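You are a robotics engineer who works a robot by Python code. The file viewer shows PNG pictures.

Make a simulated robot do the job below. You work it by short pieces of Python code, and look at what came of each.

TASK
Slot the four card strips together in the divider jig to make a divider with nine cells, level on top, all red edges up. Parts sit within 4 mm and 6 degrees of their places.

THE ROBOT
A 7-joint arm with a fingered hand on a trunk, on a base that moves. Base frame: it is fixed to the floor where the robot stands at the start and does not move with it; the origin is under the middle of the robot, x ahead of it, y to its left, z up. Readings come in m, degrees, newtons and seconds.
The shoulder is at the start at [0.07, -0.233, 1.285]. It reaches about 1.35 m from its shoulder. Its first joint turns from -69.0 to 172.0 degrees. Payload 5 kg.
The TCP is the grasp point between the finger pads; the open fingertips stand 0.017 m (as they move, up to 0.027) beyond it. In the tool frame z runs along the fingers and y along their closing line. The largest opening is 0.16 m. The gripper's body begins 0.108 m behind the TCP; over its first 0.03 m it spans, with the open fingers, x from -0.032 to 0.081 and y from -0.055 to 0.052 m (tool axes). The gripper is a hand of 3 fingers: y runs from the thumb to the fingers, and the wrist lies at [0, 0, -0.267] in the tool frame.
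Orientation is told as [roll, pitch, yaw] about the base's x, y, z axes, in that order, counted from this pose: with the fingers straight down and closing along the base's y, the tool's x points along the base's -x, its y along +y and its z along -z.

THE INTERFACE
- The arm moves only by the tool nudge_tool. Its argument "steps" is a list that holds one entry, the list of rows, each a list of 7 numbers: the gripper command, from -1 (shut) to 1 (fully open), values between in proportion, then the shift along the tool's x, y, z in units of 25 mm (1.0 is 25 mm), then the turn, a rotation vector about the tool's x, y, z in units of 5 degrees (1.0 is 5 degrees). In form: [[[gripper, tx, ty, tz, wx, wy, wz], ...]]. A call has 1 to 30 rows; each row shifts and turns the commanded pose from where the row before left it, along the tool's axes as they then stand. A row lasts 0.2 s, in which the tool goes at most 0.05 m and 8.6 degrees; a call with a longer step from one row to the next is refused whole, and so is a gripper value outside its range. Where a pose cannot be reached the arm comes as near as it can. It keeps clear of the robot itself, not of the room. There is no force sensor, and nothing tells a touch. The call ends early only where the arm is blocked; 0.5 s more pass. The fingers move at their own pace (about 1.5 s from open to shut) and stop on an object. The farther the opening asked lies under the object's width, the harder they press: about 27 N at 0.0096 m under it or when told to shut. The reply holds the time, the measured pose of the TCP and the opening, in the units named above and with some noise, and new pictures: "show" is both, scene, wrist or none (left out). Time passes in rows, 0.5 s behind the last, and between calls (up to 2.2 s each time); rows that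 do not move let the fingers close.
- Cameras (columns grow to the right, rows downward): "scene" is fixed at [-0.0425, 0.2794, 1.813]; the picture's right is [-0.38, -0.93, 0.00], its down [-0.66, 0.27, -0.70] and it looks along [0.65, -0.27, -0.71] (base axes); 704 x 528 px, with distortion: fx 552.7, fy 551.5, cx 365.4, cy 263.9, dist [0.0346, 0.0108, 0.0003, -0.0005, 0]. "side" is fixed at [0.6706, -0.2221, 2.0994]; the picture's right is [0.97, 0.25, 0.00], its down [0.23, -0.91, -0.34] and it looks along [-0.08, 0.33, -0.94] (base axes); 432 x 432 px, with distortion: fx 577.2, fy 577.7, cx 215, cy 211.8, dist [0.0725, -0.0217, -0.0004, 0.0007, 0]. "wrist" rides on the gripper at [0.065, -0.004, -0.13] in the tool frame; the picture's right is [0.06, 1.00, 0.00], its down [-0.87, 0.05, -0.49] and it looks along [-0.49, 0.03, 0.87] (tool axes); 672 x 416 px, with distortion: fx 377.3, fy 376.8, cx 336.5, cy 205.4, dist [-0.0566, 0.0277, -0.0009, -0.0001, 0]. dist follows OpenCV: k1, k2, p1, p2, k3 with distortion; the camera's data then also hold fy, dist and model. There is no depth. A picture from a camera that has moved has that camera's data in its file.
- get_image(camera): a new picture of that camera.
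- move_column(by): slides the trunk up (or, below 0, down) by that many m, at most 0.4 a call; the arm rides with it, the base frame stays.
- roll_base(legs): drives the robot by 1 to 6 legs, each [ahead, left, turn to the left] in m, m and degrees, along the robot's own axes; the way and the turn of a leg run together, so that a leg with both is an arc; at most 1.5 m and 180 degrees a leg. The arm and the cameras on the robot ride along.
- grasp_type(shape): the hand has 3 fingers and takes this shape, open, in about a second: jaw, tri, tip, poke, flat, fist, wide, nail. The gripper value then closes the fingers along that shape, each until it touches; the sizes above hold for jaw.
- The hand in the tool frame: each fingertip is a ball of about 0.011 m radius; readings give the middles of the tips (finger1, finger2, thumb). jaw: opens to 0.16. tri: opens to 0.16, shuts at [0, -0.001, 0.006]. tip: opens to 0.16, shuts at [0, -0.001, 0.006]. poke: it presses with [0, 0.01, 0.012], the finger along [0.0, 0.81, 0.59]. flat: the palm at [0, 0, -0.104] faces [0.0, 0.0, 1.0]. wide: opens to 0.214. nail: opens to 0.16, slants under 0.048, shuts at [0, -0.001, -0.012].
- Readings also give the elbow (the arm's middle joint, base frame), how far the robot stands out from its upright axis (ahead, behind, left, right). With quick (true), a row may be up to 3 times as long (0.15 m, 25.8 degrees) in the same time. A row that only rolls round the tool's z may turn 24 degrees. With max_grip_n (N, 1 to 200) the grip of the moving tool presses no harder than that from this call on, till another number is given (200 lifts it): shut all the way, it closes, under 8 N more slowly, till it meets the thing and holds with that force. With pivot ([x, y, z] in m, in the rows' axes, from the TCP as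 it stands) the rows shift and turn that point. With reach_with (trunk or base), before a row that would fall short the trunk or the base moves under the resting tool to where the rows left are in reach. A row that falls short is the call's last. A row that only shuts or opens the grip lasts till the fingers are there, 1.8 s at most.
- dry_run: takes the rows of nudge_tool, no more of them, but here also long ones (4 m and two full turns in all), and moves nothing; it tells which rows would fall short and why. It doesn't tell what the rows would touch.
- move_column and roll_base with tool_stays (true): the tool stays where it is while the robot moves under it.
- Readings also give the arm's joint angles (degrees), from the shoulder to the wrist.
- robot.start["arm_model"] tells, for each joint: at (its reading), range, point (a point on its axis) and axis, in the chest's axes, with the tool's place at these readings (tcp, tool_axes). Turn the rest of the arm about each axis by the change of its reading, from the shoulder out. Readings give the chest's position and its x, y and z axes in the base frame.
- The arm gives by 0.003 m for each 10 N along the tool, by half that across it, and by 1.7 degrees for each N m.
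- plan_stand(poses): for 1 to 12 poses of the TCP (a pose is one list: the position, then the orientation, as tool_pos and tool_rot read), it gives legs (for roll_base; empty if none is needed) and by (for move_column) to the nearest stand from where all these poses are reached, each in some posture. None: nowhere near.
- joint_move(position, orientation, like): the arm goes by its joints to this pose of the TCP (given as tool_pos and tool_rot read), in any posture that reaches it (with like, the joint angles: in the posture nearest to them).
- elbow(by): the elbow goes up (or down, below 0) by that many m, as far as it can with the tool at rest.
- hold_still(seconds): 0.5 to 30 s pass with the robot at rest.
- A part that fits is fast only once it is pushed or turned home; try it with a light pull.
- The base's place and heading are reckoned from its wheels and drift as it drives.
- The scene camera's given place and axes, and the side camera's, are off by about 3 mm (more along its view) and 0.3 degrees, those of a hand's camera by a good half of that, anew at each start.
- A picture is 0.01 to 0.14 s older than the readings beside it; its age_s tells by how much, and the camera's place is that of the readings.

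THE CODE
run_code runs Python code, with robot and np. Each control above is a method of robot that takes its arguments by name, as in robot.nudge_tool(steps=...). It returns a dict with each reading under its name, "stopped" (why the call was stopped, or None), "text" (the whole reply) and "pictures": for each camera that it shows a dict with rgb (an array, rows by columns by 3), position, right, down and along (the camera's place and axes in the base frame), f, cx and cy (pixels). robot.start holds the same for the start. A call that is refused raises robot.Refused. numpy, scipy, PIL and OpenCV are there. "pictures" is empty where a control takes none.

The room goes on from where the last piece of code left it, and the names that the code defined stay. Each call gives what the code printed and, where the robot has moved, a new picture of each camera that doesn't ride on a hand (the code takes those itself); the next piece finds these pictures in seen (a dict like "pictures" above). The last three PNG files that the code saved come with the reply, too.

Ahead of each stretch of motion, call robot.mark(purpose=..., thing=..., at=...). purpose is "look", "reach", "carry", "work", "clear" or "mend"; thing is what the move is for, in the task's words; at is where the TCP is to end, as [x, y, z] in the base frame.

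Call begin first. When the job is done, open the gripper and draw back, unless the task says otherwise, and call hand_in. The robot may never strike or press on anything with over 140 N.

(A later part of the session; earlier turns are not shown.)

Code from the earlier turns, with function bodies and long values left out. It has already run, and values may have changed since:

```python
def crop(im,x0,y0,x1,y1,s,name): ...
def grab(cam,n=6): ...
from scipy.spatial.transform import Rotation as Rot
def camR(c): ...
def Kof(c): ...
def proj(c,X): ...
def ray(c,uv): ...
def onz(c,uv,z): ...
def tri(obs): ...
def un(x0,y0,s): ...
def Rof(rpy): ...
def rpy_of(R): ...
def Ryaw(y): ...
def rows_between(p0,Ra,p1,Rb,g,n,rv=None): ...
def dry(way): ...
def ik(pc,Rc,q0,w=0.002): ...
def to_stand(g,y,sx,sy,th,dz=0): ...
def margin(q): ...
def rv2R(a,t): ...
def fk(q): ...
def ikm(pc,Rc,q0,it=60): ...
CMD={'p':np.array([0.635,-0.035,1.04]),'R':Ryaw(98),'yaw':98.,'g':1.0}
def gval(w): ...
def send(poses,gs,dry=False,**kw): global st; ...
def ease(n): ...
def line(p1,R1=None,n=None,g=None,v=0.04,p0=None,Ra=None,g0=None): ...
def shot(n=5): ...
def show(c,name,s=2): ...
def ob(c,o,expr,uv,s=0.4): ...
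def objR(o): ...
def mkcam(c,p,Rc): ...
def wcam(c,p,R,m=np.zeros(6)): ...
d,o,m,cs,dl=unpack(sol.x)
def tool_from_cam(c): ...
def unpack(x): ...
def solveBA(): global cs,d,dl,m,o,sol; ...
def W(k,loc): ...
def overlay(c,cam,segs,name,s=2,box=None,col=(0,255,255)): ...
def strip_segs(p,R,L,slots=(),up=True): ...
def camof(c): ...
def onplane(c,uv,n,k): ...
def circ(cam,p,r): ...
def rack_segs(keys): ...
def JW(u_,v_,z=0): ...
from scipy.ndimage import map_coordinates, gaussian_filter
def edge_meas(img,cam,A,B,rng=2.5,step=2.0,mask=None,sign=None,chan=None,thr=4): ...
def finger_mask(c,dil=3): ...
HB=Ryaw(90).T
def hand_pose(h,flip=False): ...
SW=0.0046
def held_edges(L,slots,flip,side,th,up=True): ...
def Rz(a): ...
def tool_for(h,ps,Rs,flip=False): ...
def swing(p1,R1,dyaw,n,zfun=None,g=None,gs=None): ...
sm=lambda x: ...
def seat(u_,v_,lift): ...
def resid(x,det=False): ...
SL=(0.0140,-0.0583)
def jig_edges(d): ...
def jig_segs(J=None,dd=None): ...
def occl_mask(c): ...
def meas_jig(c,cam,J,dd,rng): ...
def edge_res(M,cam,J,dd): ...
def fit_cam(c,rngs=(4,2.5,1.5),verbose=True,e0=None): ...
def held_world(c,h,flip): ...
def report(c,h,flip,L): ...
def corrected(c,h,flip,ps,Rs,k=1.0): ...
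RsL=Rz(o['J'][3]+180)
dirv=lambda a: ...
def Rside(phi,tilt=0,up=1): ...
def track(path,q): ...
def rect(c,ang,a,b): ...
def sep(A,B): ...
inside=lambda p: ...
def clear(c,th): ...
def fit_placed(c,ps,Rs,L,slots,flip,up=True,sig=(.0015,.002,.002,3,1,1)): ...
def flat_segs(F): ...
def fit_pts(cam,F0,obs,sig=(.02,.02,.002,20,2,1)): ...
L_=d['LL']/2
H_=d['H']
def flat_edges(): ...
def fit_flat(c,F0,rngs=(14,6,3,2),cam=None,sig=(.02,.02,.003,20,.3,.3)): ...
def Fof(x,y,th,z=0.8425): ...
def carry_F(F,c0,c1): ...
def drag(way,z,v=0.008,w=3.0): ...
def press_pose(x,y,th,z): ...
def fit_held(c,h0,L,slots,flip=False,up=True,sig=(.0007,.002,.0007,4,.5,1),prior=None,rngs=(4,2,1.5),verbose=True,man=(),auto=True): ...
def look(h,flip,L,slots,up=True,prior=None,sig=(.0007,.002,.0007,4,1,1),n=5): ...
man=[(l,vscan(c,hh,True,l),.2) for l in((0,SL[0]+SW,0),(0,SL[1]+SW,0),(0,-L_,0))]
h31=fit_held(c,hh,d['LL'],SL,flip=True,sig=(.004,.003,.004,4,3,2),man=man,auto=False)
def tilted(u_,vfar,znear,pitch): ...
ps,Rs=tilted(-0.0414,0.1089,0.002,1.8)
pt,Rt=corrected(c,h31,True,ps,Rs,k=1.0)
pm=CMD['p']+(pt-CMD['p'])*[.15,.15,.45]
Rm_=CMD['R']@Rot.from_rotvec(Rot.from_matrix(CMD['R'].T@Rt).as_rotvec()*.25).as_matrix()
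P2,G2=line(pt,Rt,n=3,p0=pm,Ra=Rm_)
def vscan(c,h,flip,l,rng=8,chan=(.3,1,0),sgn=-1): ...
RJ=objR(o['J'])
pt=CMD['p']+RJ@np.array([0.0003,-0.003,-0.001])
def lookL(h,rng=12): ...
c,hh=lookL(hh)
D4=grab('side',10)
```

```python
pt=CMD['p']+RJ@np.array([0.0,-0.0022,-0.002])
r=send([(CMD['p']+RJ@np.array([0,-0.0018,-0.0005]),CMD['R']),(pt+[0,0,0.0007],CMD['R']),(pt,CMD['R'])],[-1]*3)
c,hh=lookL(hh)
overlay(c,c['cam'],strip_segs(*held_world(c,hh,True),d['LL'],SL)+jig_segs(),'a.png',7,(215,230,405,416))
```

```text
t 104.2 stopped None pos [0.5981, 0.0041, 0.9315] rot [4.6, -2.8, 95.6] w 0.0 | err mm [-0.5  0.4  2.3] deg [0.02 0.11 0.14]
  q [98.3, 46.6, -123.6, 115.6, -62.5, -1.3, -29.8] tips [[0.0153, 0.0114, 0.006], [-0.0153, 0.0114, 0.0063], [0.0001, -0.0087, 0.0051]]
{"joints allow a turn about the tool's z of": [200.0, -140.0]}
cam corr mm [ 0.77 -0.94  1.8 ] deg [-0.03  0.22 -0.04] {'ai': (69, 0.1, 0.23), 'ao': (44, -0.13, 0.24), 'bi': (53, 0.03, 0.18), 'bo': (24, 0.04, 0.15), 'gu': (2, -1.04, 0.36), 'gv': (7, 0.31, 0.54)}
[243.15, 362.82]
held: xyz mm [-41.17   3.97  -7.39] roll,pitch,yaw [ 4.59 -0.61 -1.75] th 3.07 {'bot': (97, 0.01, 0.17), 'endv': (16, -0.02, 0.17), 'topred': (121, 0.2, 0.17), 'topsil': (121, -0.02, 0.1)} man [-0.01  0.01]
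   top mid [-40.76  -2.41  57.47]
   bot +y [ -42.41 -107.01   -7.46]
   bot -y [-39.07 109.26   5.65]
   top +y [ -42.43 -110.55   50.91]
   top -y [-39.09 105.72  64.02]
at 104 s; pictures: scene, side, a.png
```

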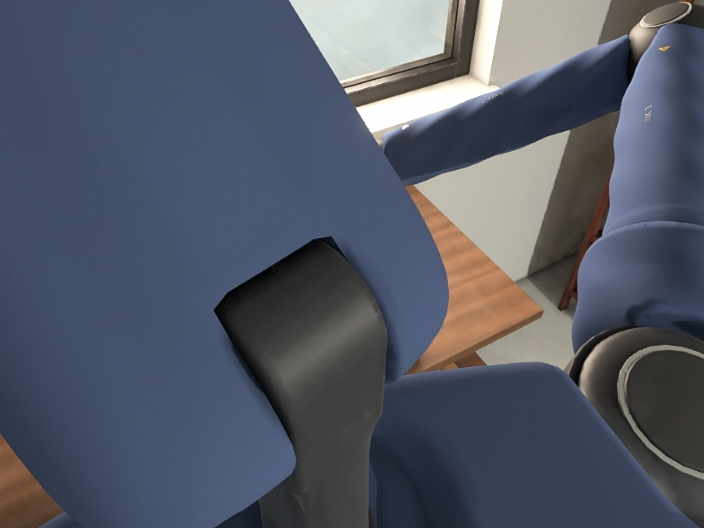

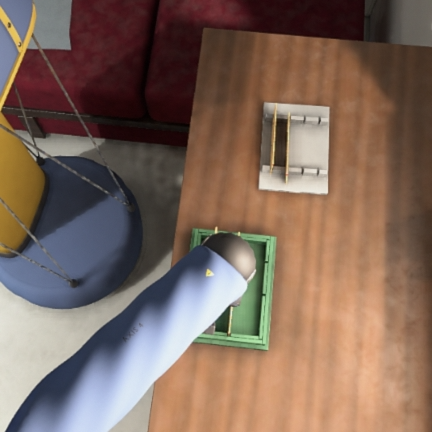

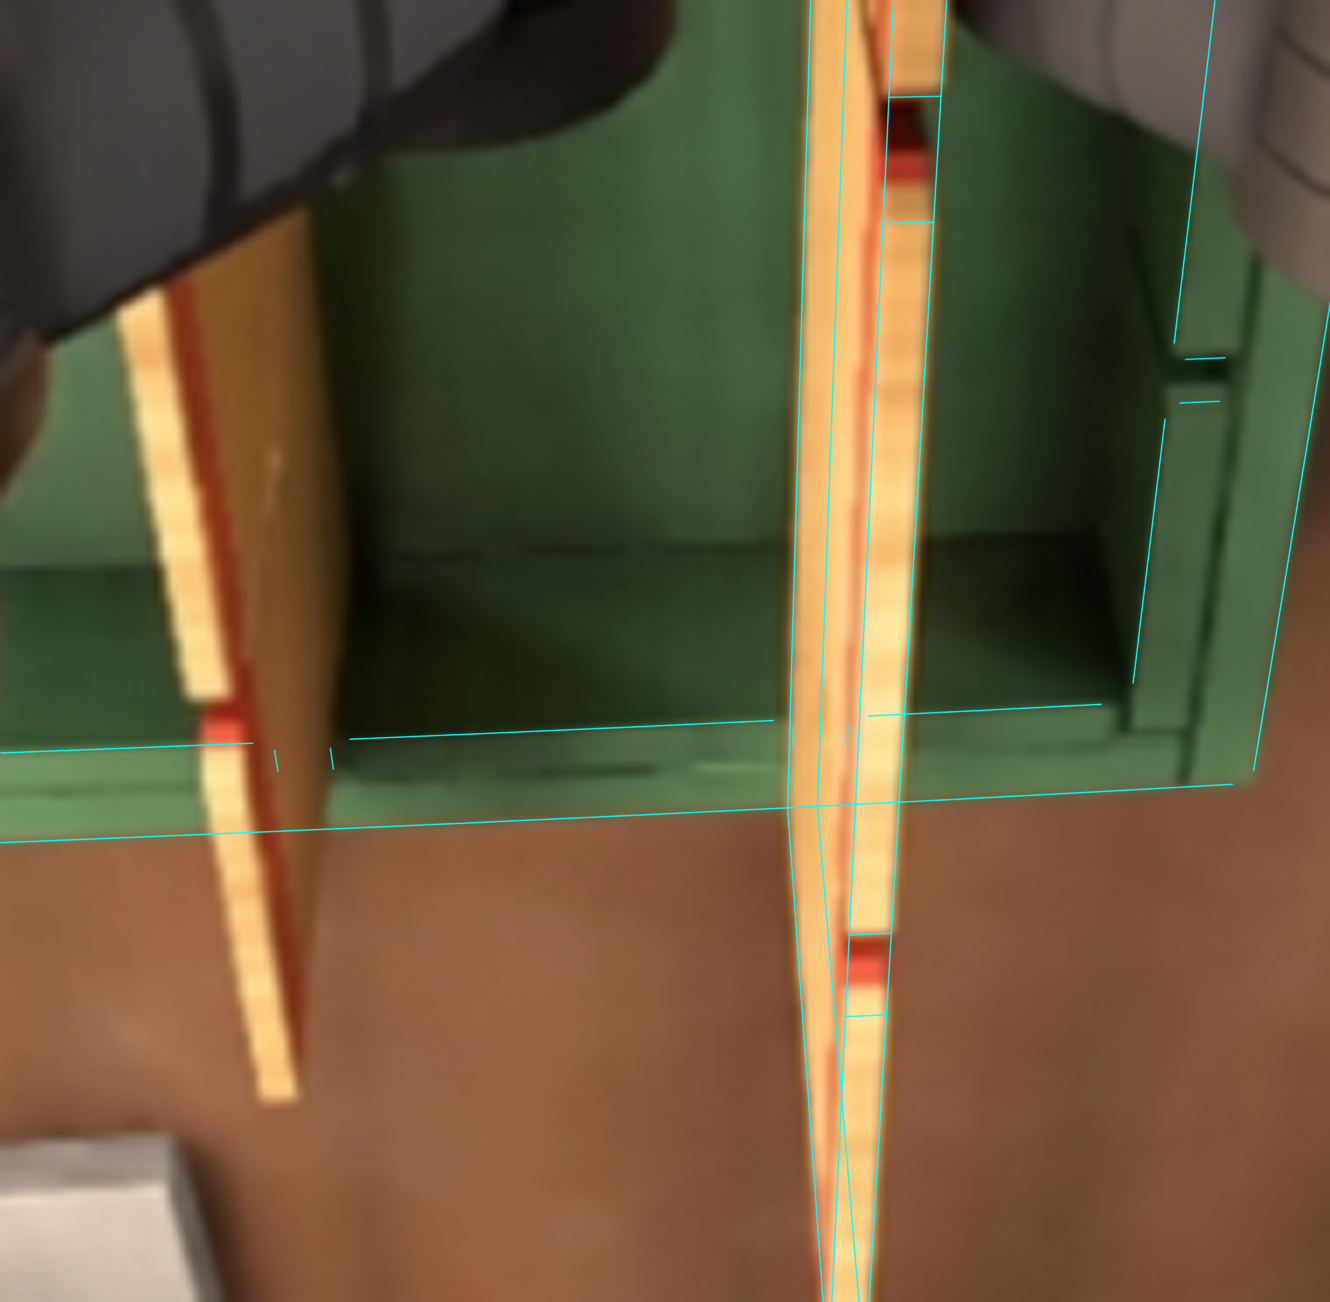

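```python
def tilted_near(u_,vnear,znear,pitch):
    Rs=objR(o['J'])@Rot.from_euler('x',-pitch,degrees=True).as_matrix()@Rz(180); near=RJ.T@Rs@[0,L_,-H_]
    return JW(u_,vnear-near[1],znear-near[2]),Rs
ps,Rs=tilted_near(-0.0416,-0.1070,-0.006,-2.0)
pt,Rt=corrected(c,hh,True,ps,Rs,k=1.0); print((pt-CMD['p'])*1e3)
r=send(*line(pt,Rt,n=3))
c,hh=lookL(hh)
overlay(c,c['cam'],strip_segs(*held_world(c,hh,True),d['LL'],SL)+jig_segs(),'a.png',7,(215,230,405,416))
```

```text
[-0.4087  1.4031 -0.1868]
t 105.1 stopped None pos [0.5971, 0.0063, 0.9293] rot [4.4, -1.4, 96.1] w 0.0 | err mm [-1.1  1.1  0.3] deg [ 0.1   0.   -0.25]
  q [98.2, 45.7, -123.8, 115.7, -63.2, -2.1, -29.2] tips [[0.0153, 0.0114, 0.006], [-0.0153, 0.0114, 0.0063], [0.0001, -0.0087, 0.0051]]
{"joints allow a turn about the tool's z of": [200.0, -140.0]}
cam corr mm [0.83 1.4  0.46] deg [ 0.01  0.23 -0.07] {'ai': (71, 0.05, 0.23), 'ao': (46, -0.13, 0.25), 'bi': (36, 0.06, 0.13), 'bo': (15, 0.07, 0.12), 'gu': (2, -0.15, 0.06), 'gv': (8, 0.24, 0.44)}
[243.21, 362.57]
held: xyz mm [-41.32   3.77  -7.22] roll,pitch,yaw [ 3.96 -0.56 -1.66] th 3.08 {'bot': (99, 0.01, 0.17), 'endv': (16, -0.06, 0.21), 'topred': (121, 0.21, 0.21), 'topsil': (121, -0.02, 0.1)} man [-0.03  0.05]
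   top mid [-40.85  -0.8   53.74]
   bot +y [ -42.42 -106.82   -8.85]
   bot -y [-40.51 109.71  -0.54]
   top +y [ -41.81 -109.07   49.59]
   top -y [-39.9  107.46  57.9 ]
at 105 s; pictures: scene, side, a.png
```

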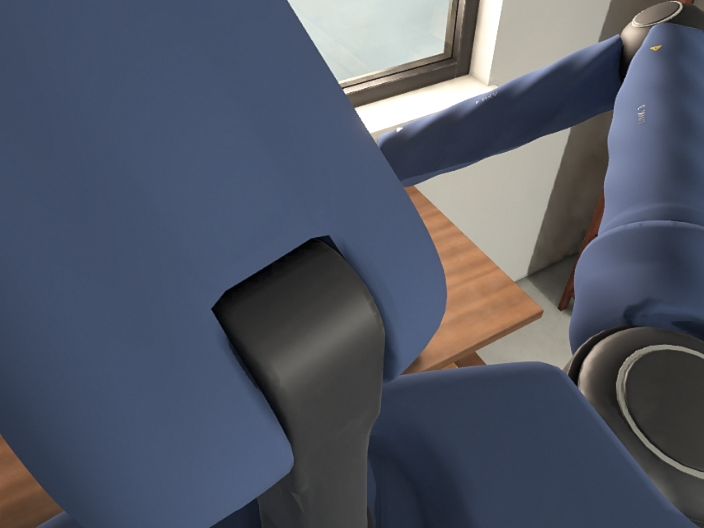

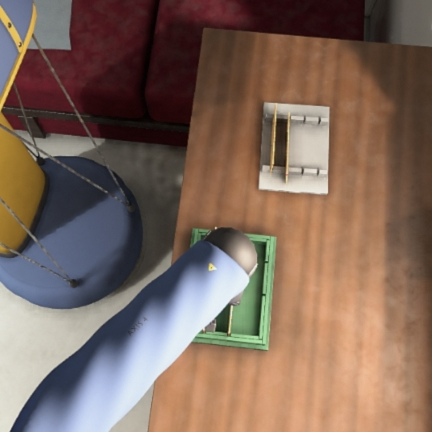

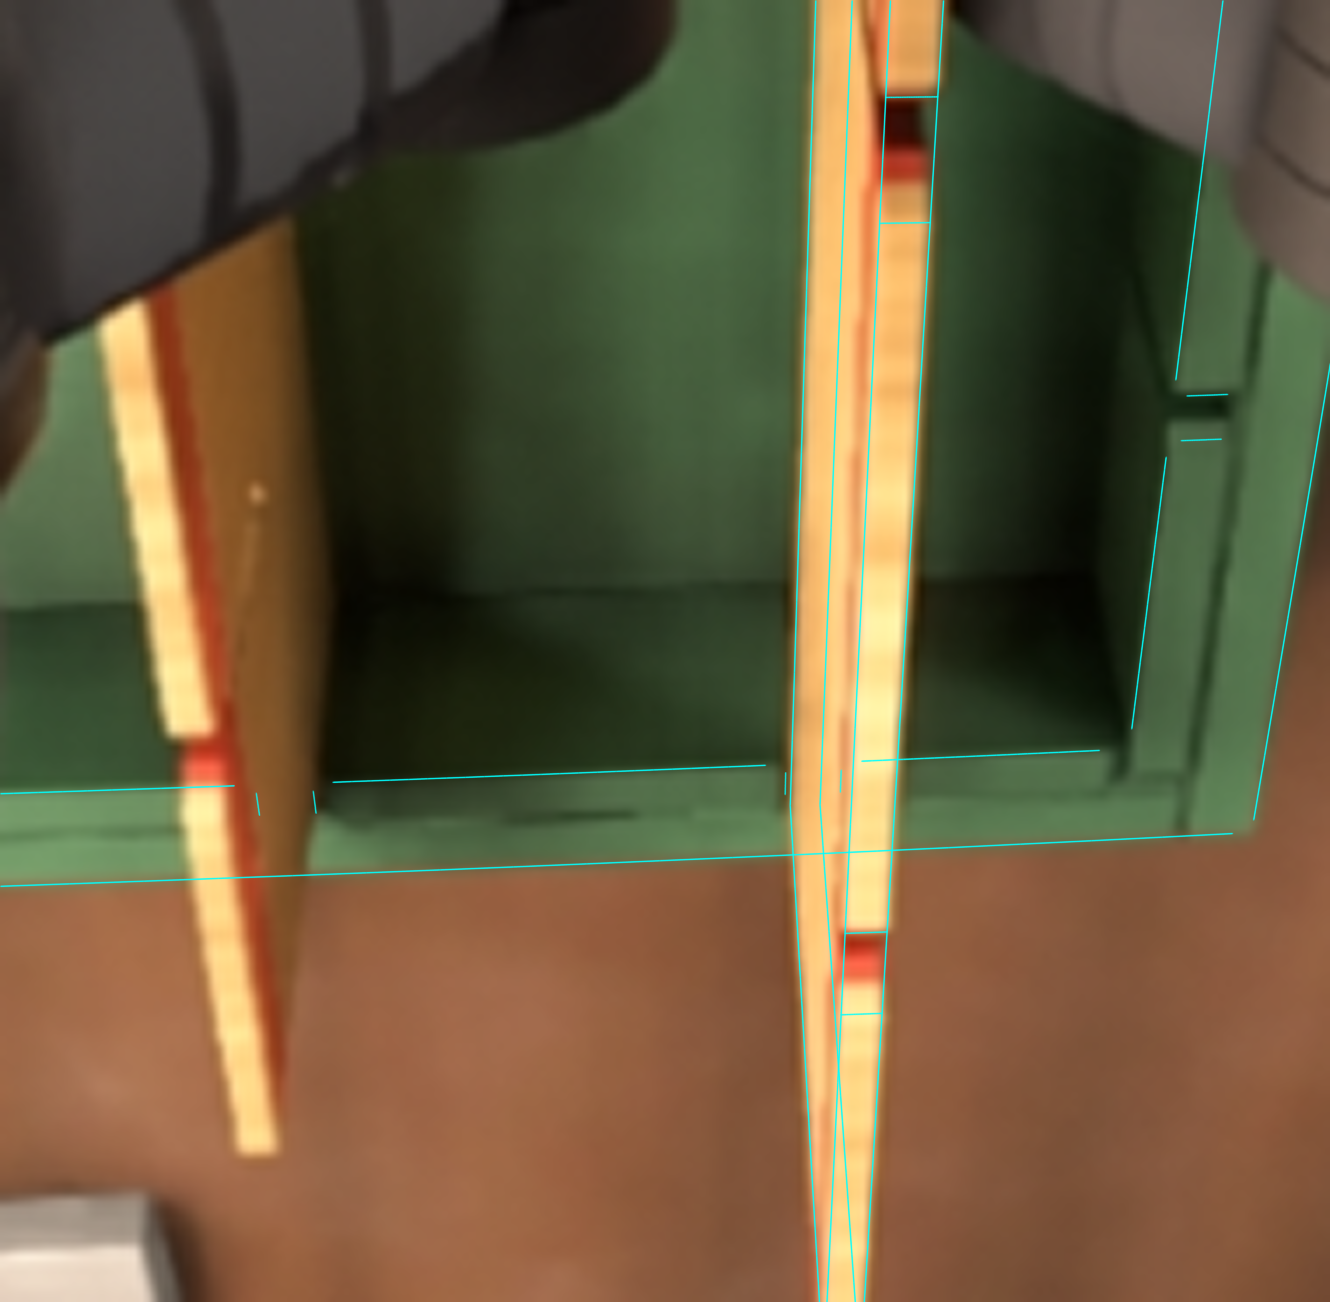

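```python
ps,Rs=tilted_near(-0.0418,-0.1073,-0.0095,0.0)
pt,Rt=corrected(c,hh,True,ps,Rs,k=1.0); print((pt-CMD['p'])*1e3)
r=send(*line(pt,Rt,n=4))
c,hh=lookL(hh)
overlay(c,c['cam'],strip_segs(*held_world(c,hh,True),d['LL'],SL)+jig_segs(),'a.png',7,(215,230,405,416))
```

```text
[-0.7268  1.4809 -3.1497]
t 106.2 stopped None pos [0.596, 0.008, 0.9274] rot [3.8, 0.6, 96.8] w 0.0 | err mm [-1.4  1.4  1.5] deg [ 0.27  0.1  -0.04]
  q [98.2, 44.4, -124.1, 116.2, -64.3, -4.0, -28.0] tips [[0.0153, 0.0114, 0.006], [-0.0153, 0.0114, 0.0063], [0.0001, -0.0087, 0.0051]]
{"joints allow a turn about the tool's z of": [200.0, -140.0]}
cam corr mm [ 0.78 -0.27  0.61] deg [-0.07  0.19 -0.09] {'ai': (74, 0.08, 0.25), 'ao': (50, -0.12, 0.22), 'bi': (39, 0.05, 0.13), 'bo': (23, 0.05, 0.13), 'gu': (4, -0.19, 0.37), 'gv': (9, 0.14, 0.51)}
[243.32, 364.55]
held: xyz mm [-41.32   3.71  -7.57] roll,pitch,yaw [ 4.13 -1.44 -1.53] th 3.08 {'bot': (99, -0.0, 0.2), 'endv': (16, -0.05, 0.2), 'topred': (119, 0.2, 0.18), 'topsil': (122, -0.03, 0.09)} man [-0.02  0.03]
   top mid [-42.52   0.67  50.3 ]
   bot +y [ -42.32 -106.81   -9.76]
   bot -y [-42.32 109.86  -6.6 ]
   top +y [ -42.52 -107.66   48.72]
   top -y [-42.51 109.01  51.88]
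at 106 s; pictures: scene, side, a.png
```

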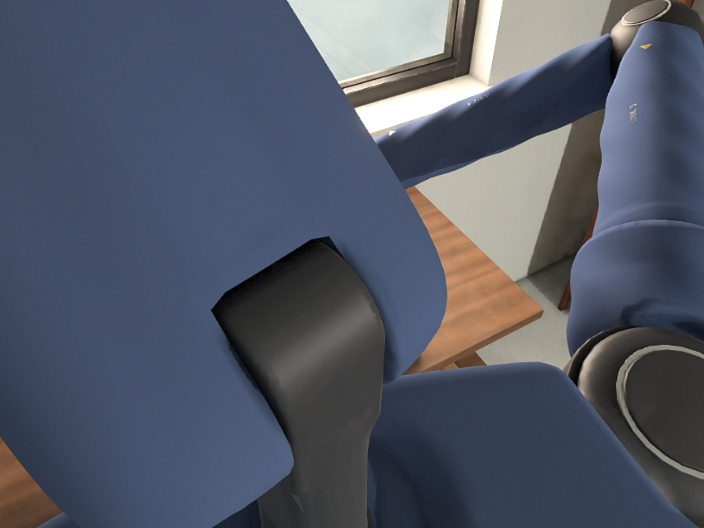

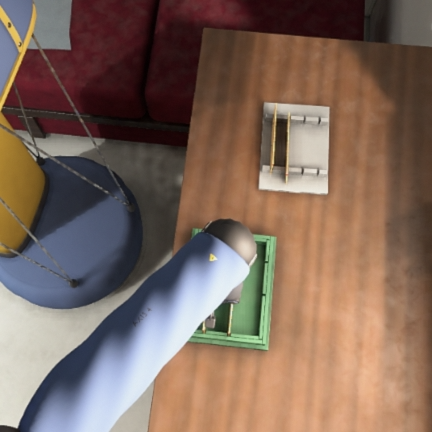

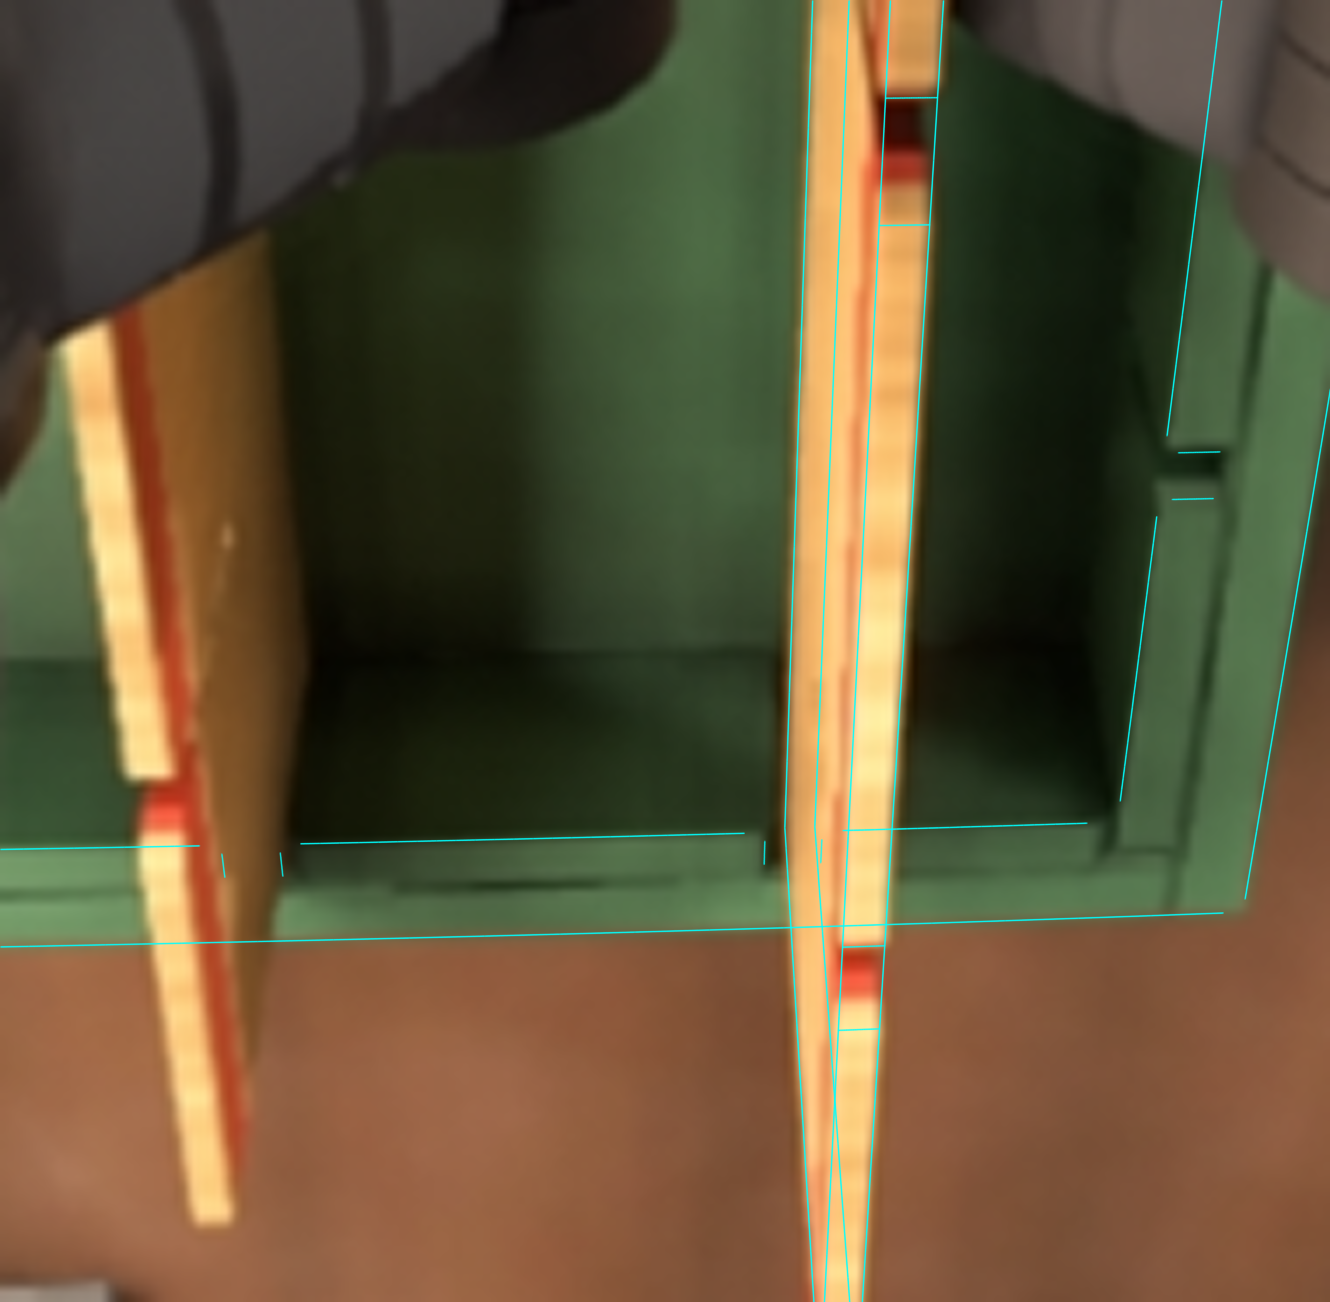

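```python
robot.mark(purpose="carry",thing="long card strip",at=(CMD['p']+[0,0,-0.015]).tolist())
pt=CMD['p']+RJ@np.array([0.0009,-0.0006,-0.0155])
r=send(*line(pt,n=5))
c,hh=lookL(hh)
overlay(c,c['cam'],strip_segs(*held_world(c,hh,True),d['LL'],SL)+jig_segs(),'a.png',3,(80,0,500,416))
```

```text
t 107.7 stopped None pos [0.5966, 0.0078, 0.9121] rot [3.9, 1.0, 96.7] w 0.0 | err mm [-1.8  1.6  1.7] deg [-0.14  0.15 -0.15]
  q [96.8, 43.8, -124.3, 115.2, -63.8, -5.1, -28.3] tips [[0.0153, 0.0114, 0.006], [-0.0153, 0.0114, 0.0063], [0.0001, -0.0087, 0.0051]]
{"joints allow a turn about the tool's z of": [200.0, -140.0]}
cam corr mm [0.79 0.19 1.01] deg [0.37 0.27 0.08] {'ai': (87, 0.11, 0.28), 'ao': (45, -0.12, 0.22), 'bi': (40, 0.05, 0.16), 'bo': (24, 0.12, 0.13), 'gv': (9, -0.34, 0.68)}
[243.32, 362.75]
held: xyz mm [-41.02   3.64  -7.69] roll,pitch,yaw [ 3.86 -0.41 -1.49] th 3.07 {'bot': (98, 0.01, 0.13), 'endv': (16, 0.05, 0.18), 'topred': (119, 0.18, 0.16), 'topsil': (122, -0.02, 0.1)} man [-0.    0.02]
   top mid [-41.77   0.74  34.81]
   bot +y [ -41.82 -107.77  -23.37]
   bot -y [-42.05 108.92 -23.96]
   top +y [ -41.65 -107.61   35.11]
   top -y [-41.88 109.08  34.52]
at 108 s; pictures: scene, side, a.png
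```

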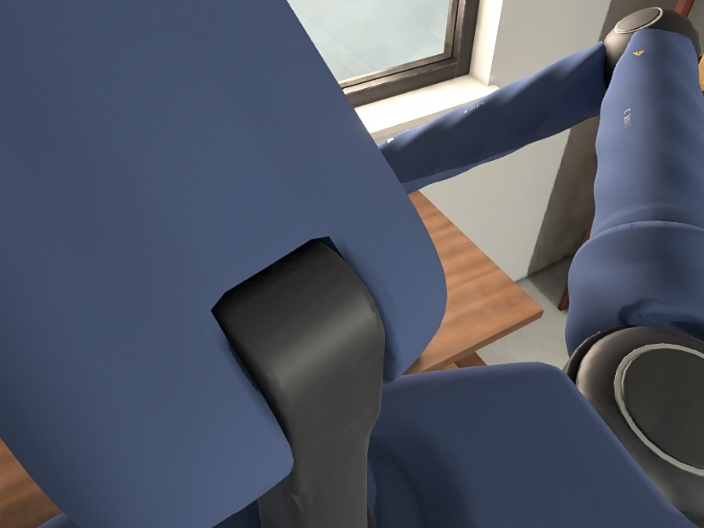

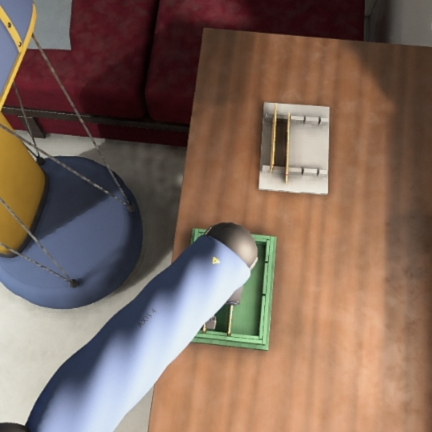

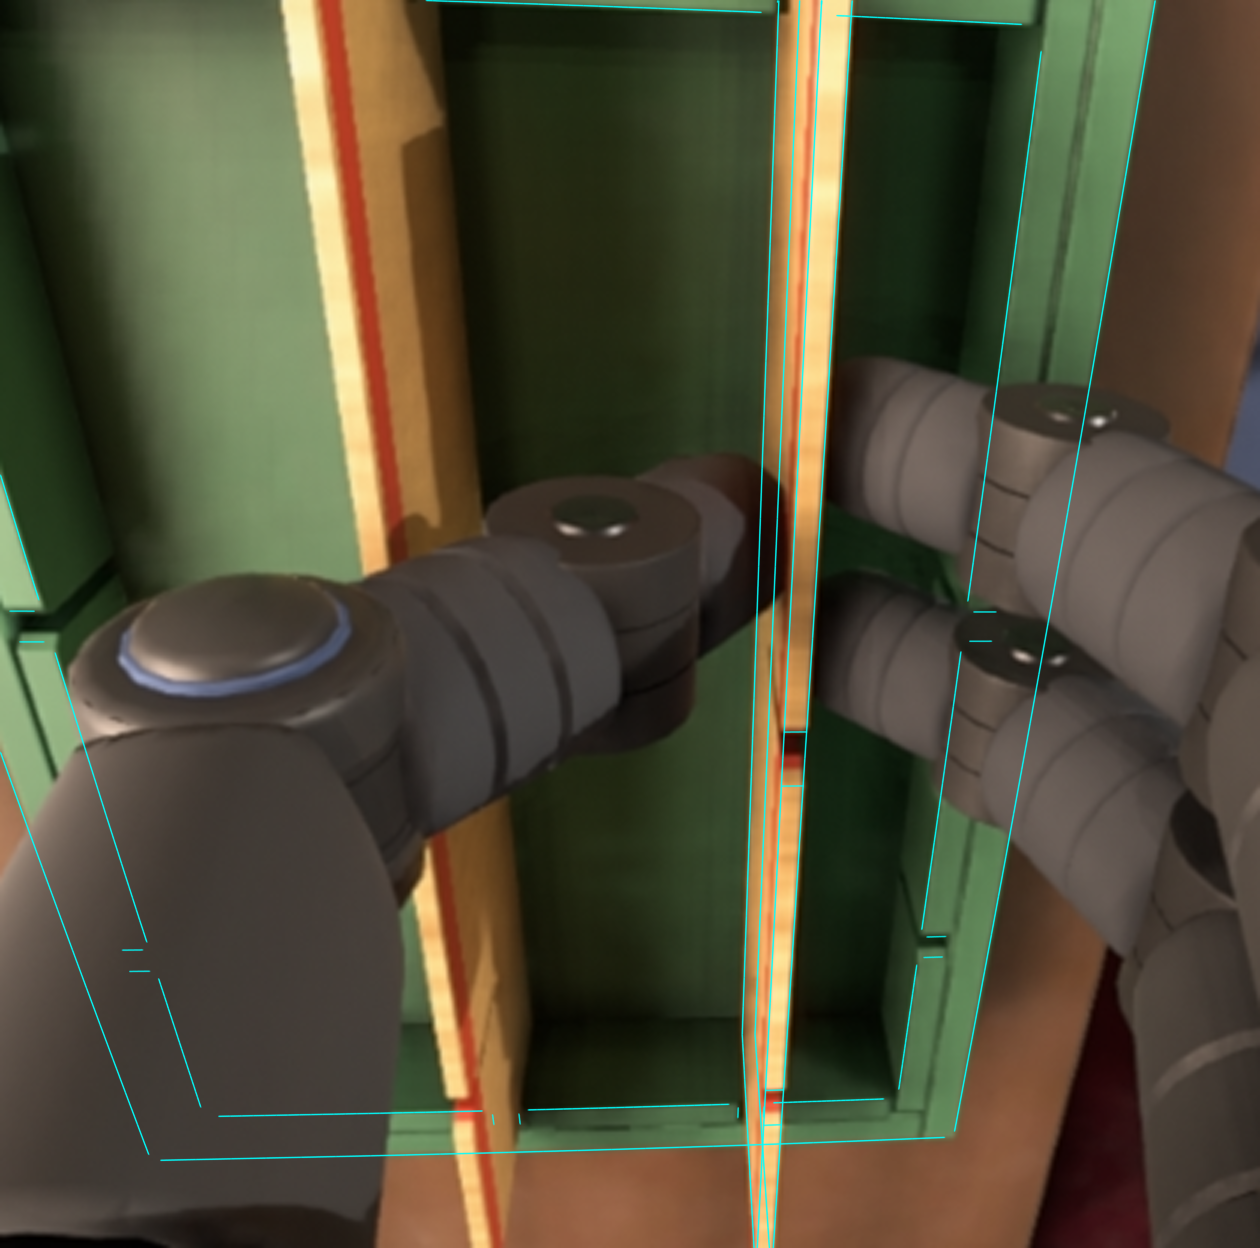

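```python
p0=CMD['p'].copy(); R_=CMD['R']
robot.mark(purpose="clear",thing="long card strip",at=[0.606,0.0195,0.995])
P=[(p0,R_)]+[(p0+[0,0,z],R_) for z in(0.008,0.024)]
P2,G2=line([0.606,0.0195,0.995],Ryaw(98.5),n=3,p0=P[-1][0],g=gval(0.07))
r=send(P+P2,[gval(0.016)]*3+G2)
W35=shot(); fit_cam(W35)
def fit_placed(c,ps,Rs,L,slots,flip,up=True,sig=(.001,.002,.002,3,1,1),man=()):
    p=c['fR'].T@(ps-c['fp']); B=Ryaw(-90).T if flip else HB; e=Rot.from_matrix(c['fR'].T@Rs@B.T).as_euler('ZYX',degrees=True)
    h=fit_held(c,np.r_[p,e[2],e[1],e[0]],L,slots,flip=flip,up=up,sig=sig,man=man); report(c,h,flip,L); return held_world(c,h,flip)
LA=fit_placed(W35,seat(0.0102,0,0),RsL,d['LL'],SL,True); LB=fit_placed(W35,seat(-0.0416,0,0),RsL,d['LL'],SL,True)
overlay(W35,W35['cam'],jig_segs()+strip_segs(*LA,d['LL'],SL)+strip_segs(*LB,d['LL'],SL),'a.png',3.4,(120,0,500,360))
```

```text
t 110.2 stopped None pos [0.6059, 0.0215, 0.9947] rot [0.0, -0.1, 98.7] w 0.0696 | err mm [-0.1  2.  -0.3] deg [0.1  0.01 0.2 ]
  q [103.4, 45.5, -122.2, 120.7, -66.0, -3.3, -26.6] tips [[0.0154, 0.0445, 0.0056], [-0.0145, 0.0456, 0.0058], [0.0004, -0.0466, 0.0052]]
{"joints allow a turn about the tool's z of": [200.0, -150.0]}
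cam corr mm [0.26 0.66 0.65] deg [-0.35  0.02  0.03] {'ai': (78, 0.09, 0.2), 'ao': (82, -0.1, 0.16), 'bi': (26, 0.18, 0.17), 'bo': (29, 0.05, 0.22), 'gv': (17, 0.07, 0.7)}
held: xyz mm [-25.49 -40.31  73.97] roll,pitch,yaw [-0.27  0.09  0.49] th 3.01 {'bot': (81, -0.0, 0.11), 'end': (1, -0.02, 0.0), 'endv': (7, -0.16, 0.38), 'mouth0': (2, 0.01, 0.01), 'mouth1': (1, -0.01, 0.0), 'topred': (85, -0.09, 0.06), 'topsil': (85, 0.03, 0.18)} man []
   top mid [ 9.82 -0.06 36.22]
   bot +y [   9.4  -108.85  -21.44]
   bot -y [  9.38 107.84 -23.08]
   top +y [   9.83 -108.41   37.04]
   top -y [  9.81 108.28  35.4 ]
held: xyz mm [-26.32  11.57  74.6 ] roll,pitch,yaw [0.35 0.1  0.43] th 3.02 {'bot': (85, -0.01, 0.09), 'end': (1, 0.03, 0.0), 'endv': (9, -0.07, 0.11), 'mouth0': (2, 0.01, 0.08), 'mouth1': (1, -0.06, 0.0), 'topred': (84, 0.14, 0.16), 'topsil': (87, -0.01, 0.09)} man []
   top mid [-42.06   0.32  35.72]
   bot +y [ -41.75 -108.48  -21.92]
   bot -y [-41.96 108.21 -23.59]
   top +y [ -41.95 -108.03   36.56]
   top -y [-42.16 108.66  34.89]
at 110 s; pictures: scene, side, a.png
```

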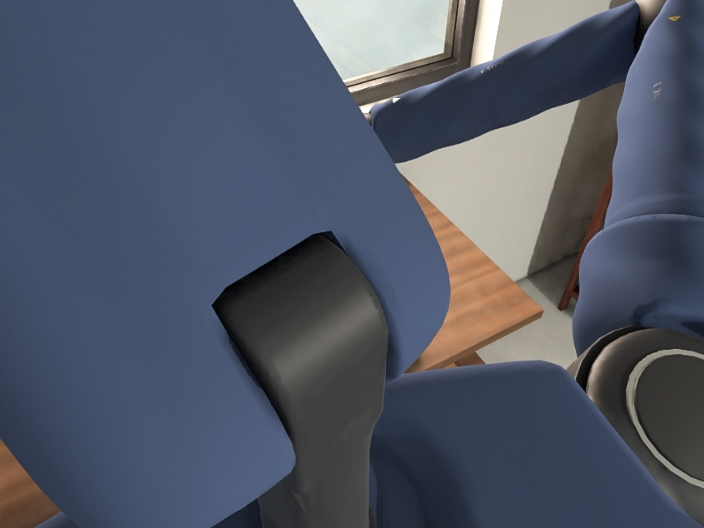

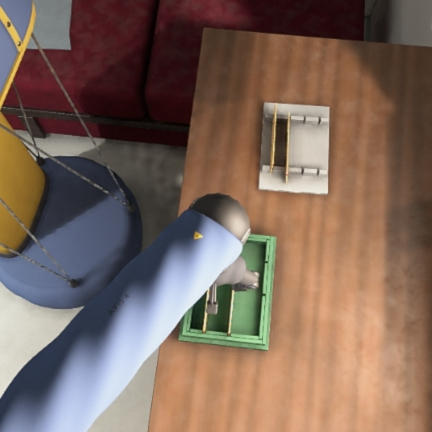

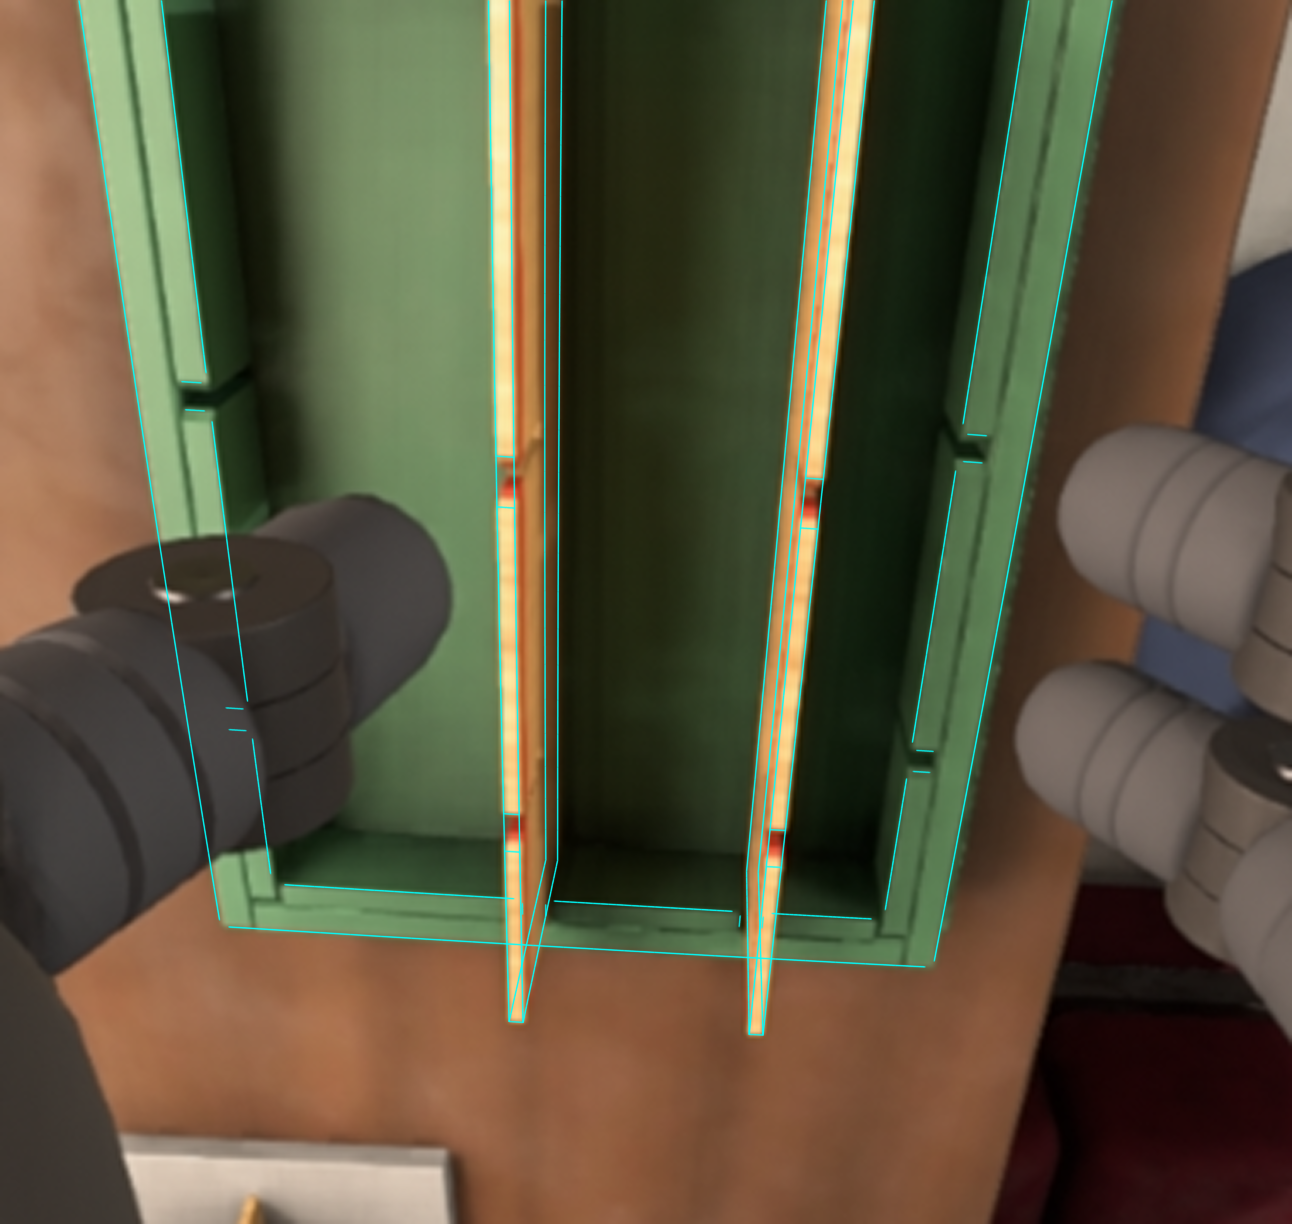

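```python
robot.mark(purpose="reach",thing="short card strip",at=W('S1',(0,-0.045,-0.006)).tolist())
r=send(*line([0.659,0.352,0.975],Ryaw(99.8),v=0.045,g=gval(0.04)))
W36=shot(); overlay(W36,camof(W36),rack_segs(('S2','S1')),'a.png',3.4,(180,0,480,340))
```

```text
t 112.7 stopped None pos [0.6594, 0.3511, 0.9753] rot [0.2, 0.2, 99.6] w 0.0387 | err mm [ 0.4 -0.9  0.3] deg [-0.23  0.16 -0.2 ]
  q [96.8, 11.6, -113.7, 102.0, -67.1, 1.9, -10.1] tips [[0.015, 0.0314, 0.0071], [-0.0149, 0.0311, 0.0063], [0.0001, -0.0313, 0.0045]]
{"joints allow a turn about the tool's z of": [180.0, -170.0]}
at 113 s; pictures: scene, side, a.png
```

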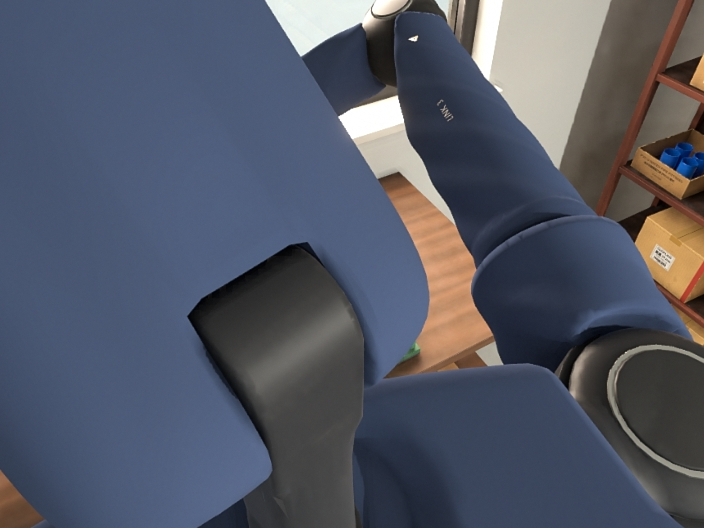

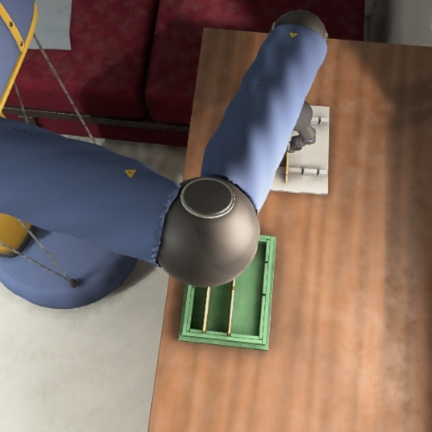

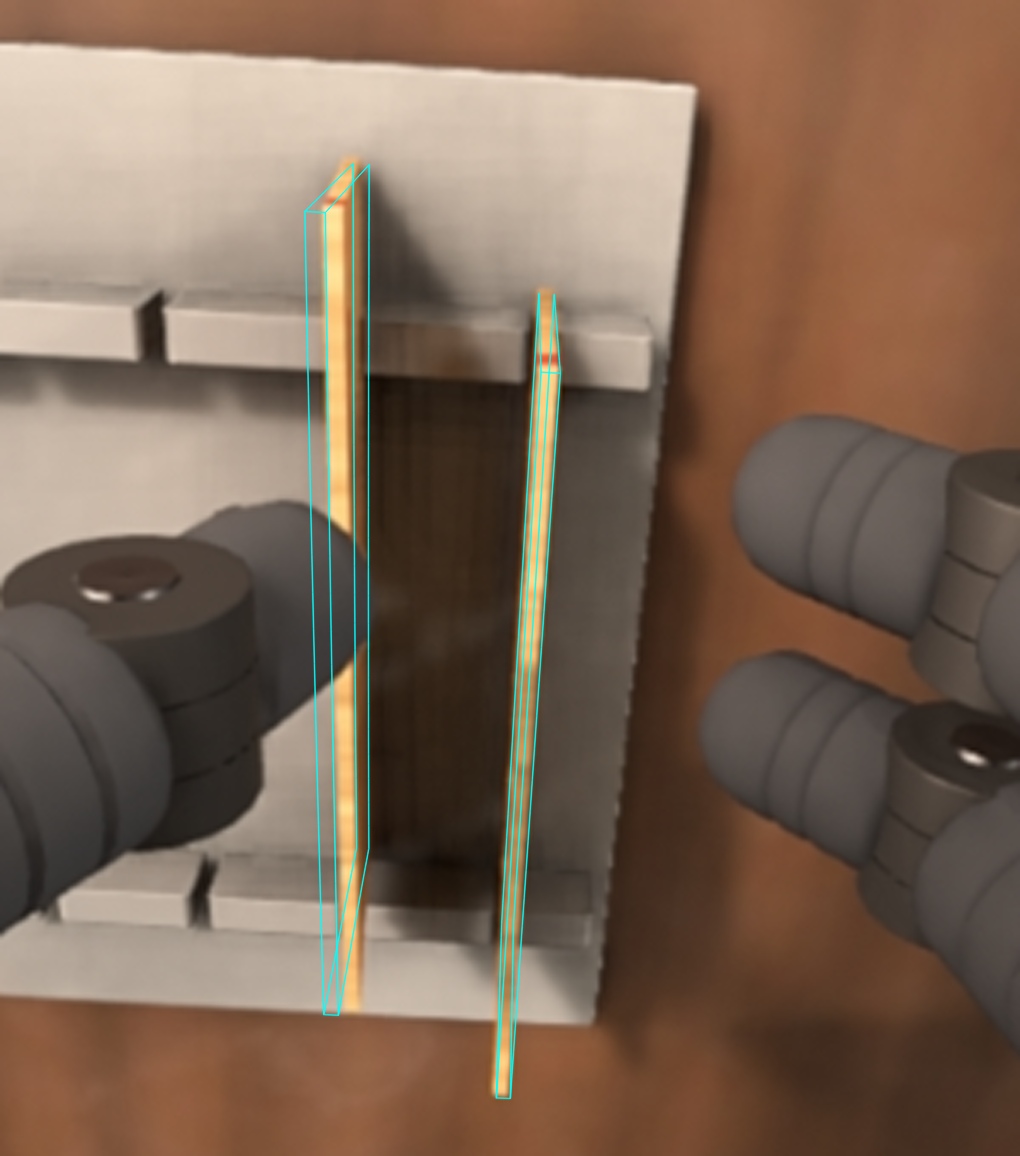

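```python
tgt=W('S1',(0.0002,-0.0455,0)); tgt[2]=0.9010
p0=CMD['p'].copy(); pre=tgt+[0,0,0.033]
P=[(p0+(pre-p0)*np.array([a,a,b]),CMD['R']) for a,b in((.2,.1),(.5,.3),(.8,.52),(1,.76),(1,1))]+[(pre+[0,0,-z],CMD['R']) for z in(.009,.018,.026,.031,.033)]
r=send(P,[gval(0.0105)]*len(P))
W37=shot(); overlay(W37,camof(W37),rack_segs(('S2','S1')),'a.png',3,(150,0,500,400))
print((tool_from_cam(W37)[0]-o['S1'][:3])@objR(o['S1'])*1e3)
```

```text
t 115.0 stopped None pos [0.6556, 0.3702, 0.9011] rot [0.2, 0.2, 99.6] w 0.0116 | err mm [ 0.3 -0.9  0.1] deg [-0.23  0.16 -0.2 ]
  q [91.2, 8.6, -116.4, 97.3, -64.1, -2.2, -11.6] tips [[0.0145, 0.0151, 0.0056], [-0.0149, 0.0155, 0.0047], [0.0004, -0.0172, 0.0043]]
{"joints allow a turn about the tool's z of": [190.0, -170.0]}
[ -1.1831 -45.9052  -8.6391]
at 115 s; pictures: scene, side, a.png
```

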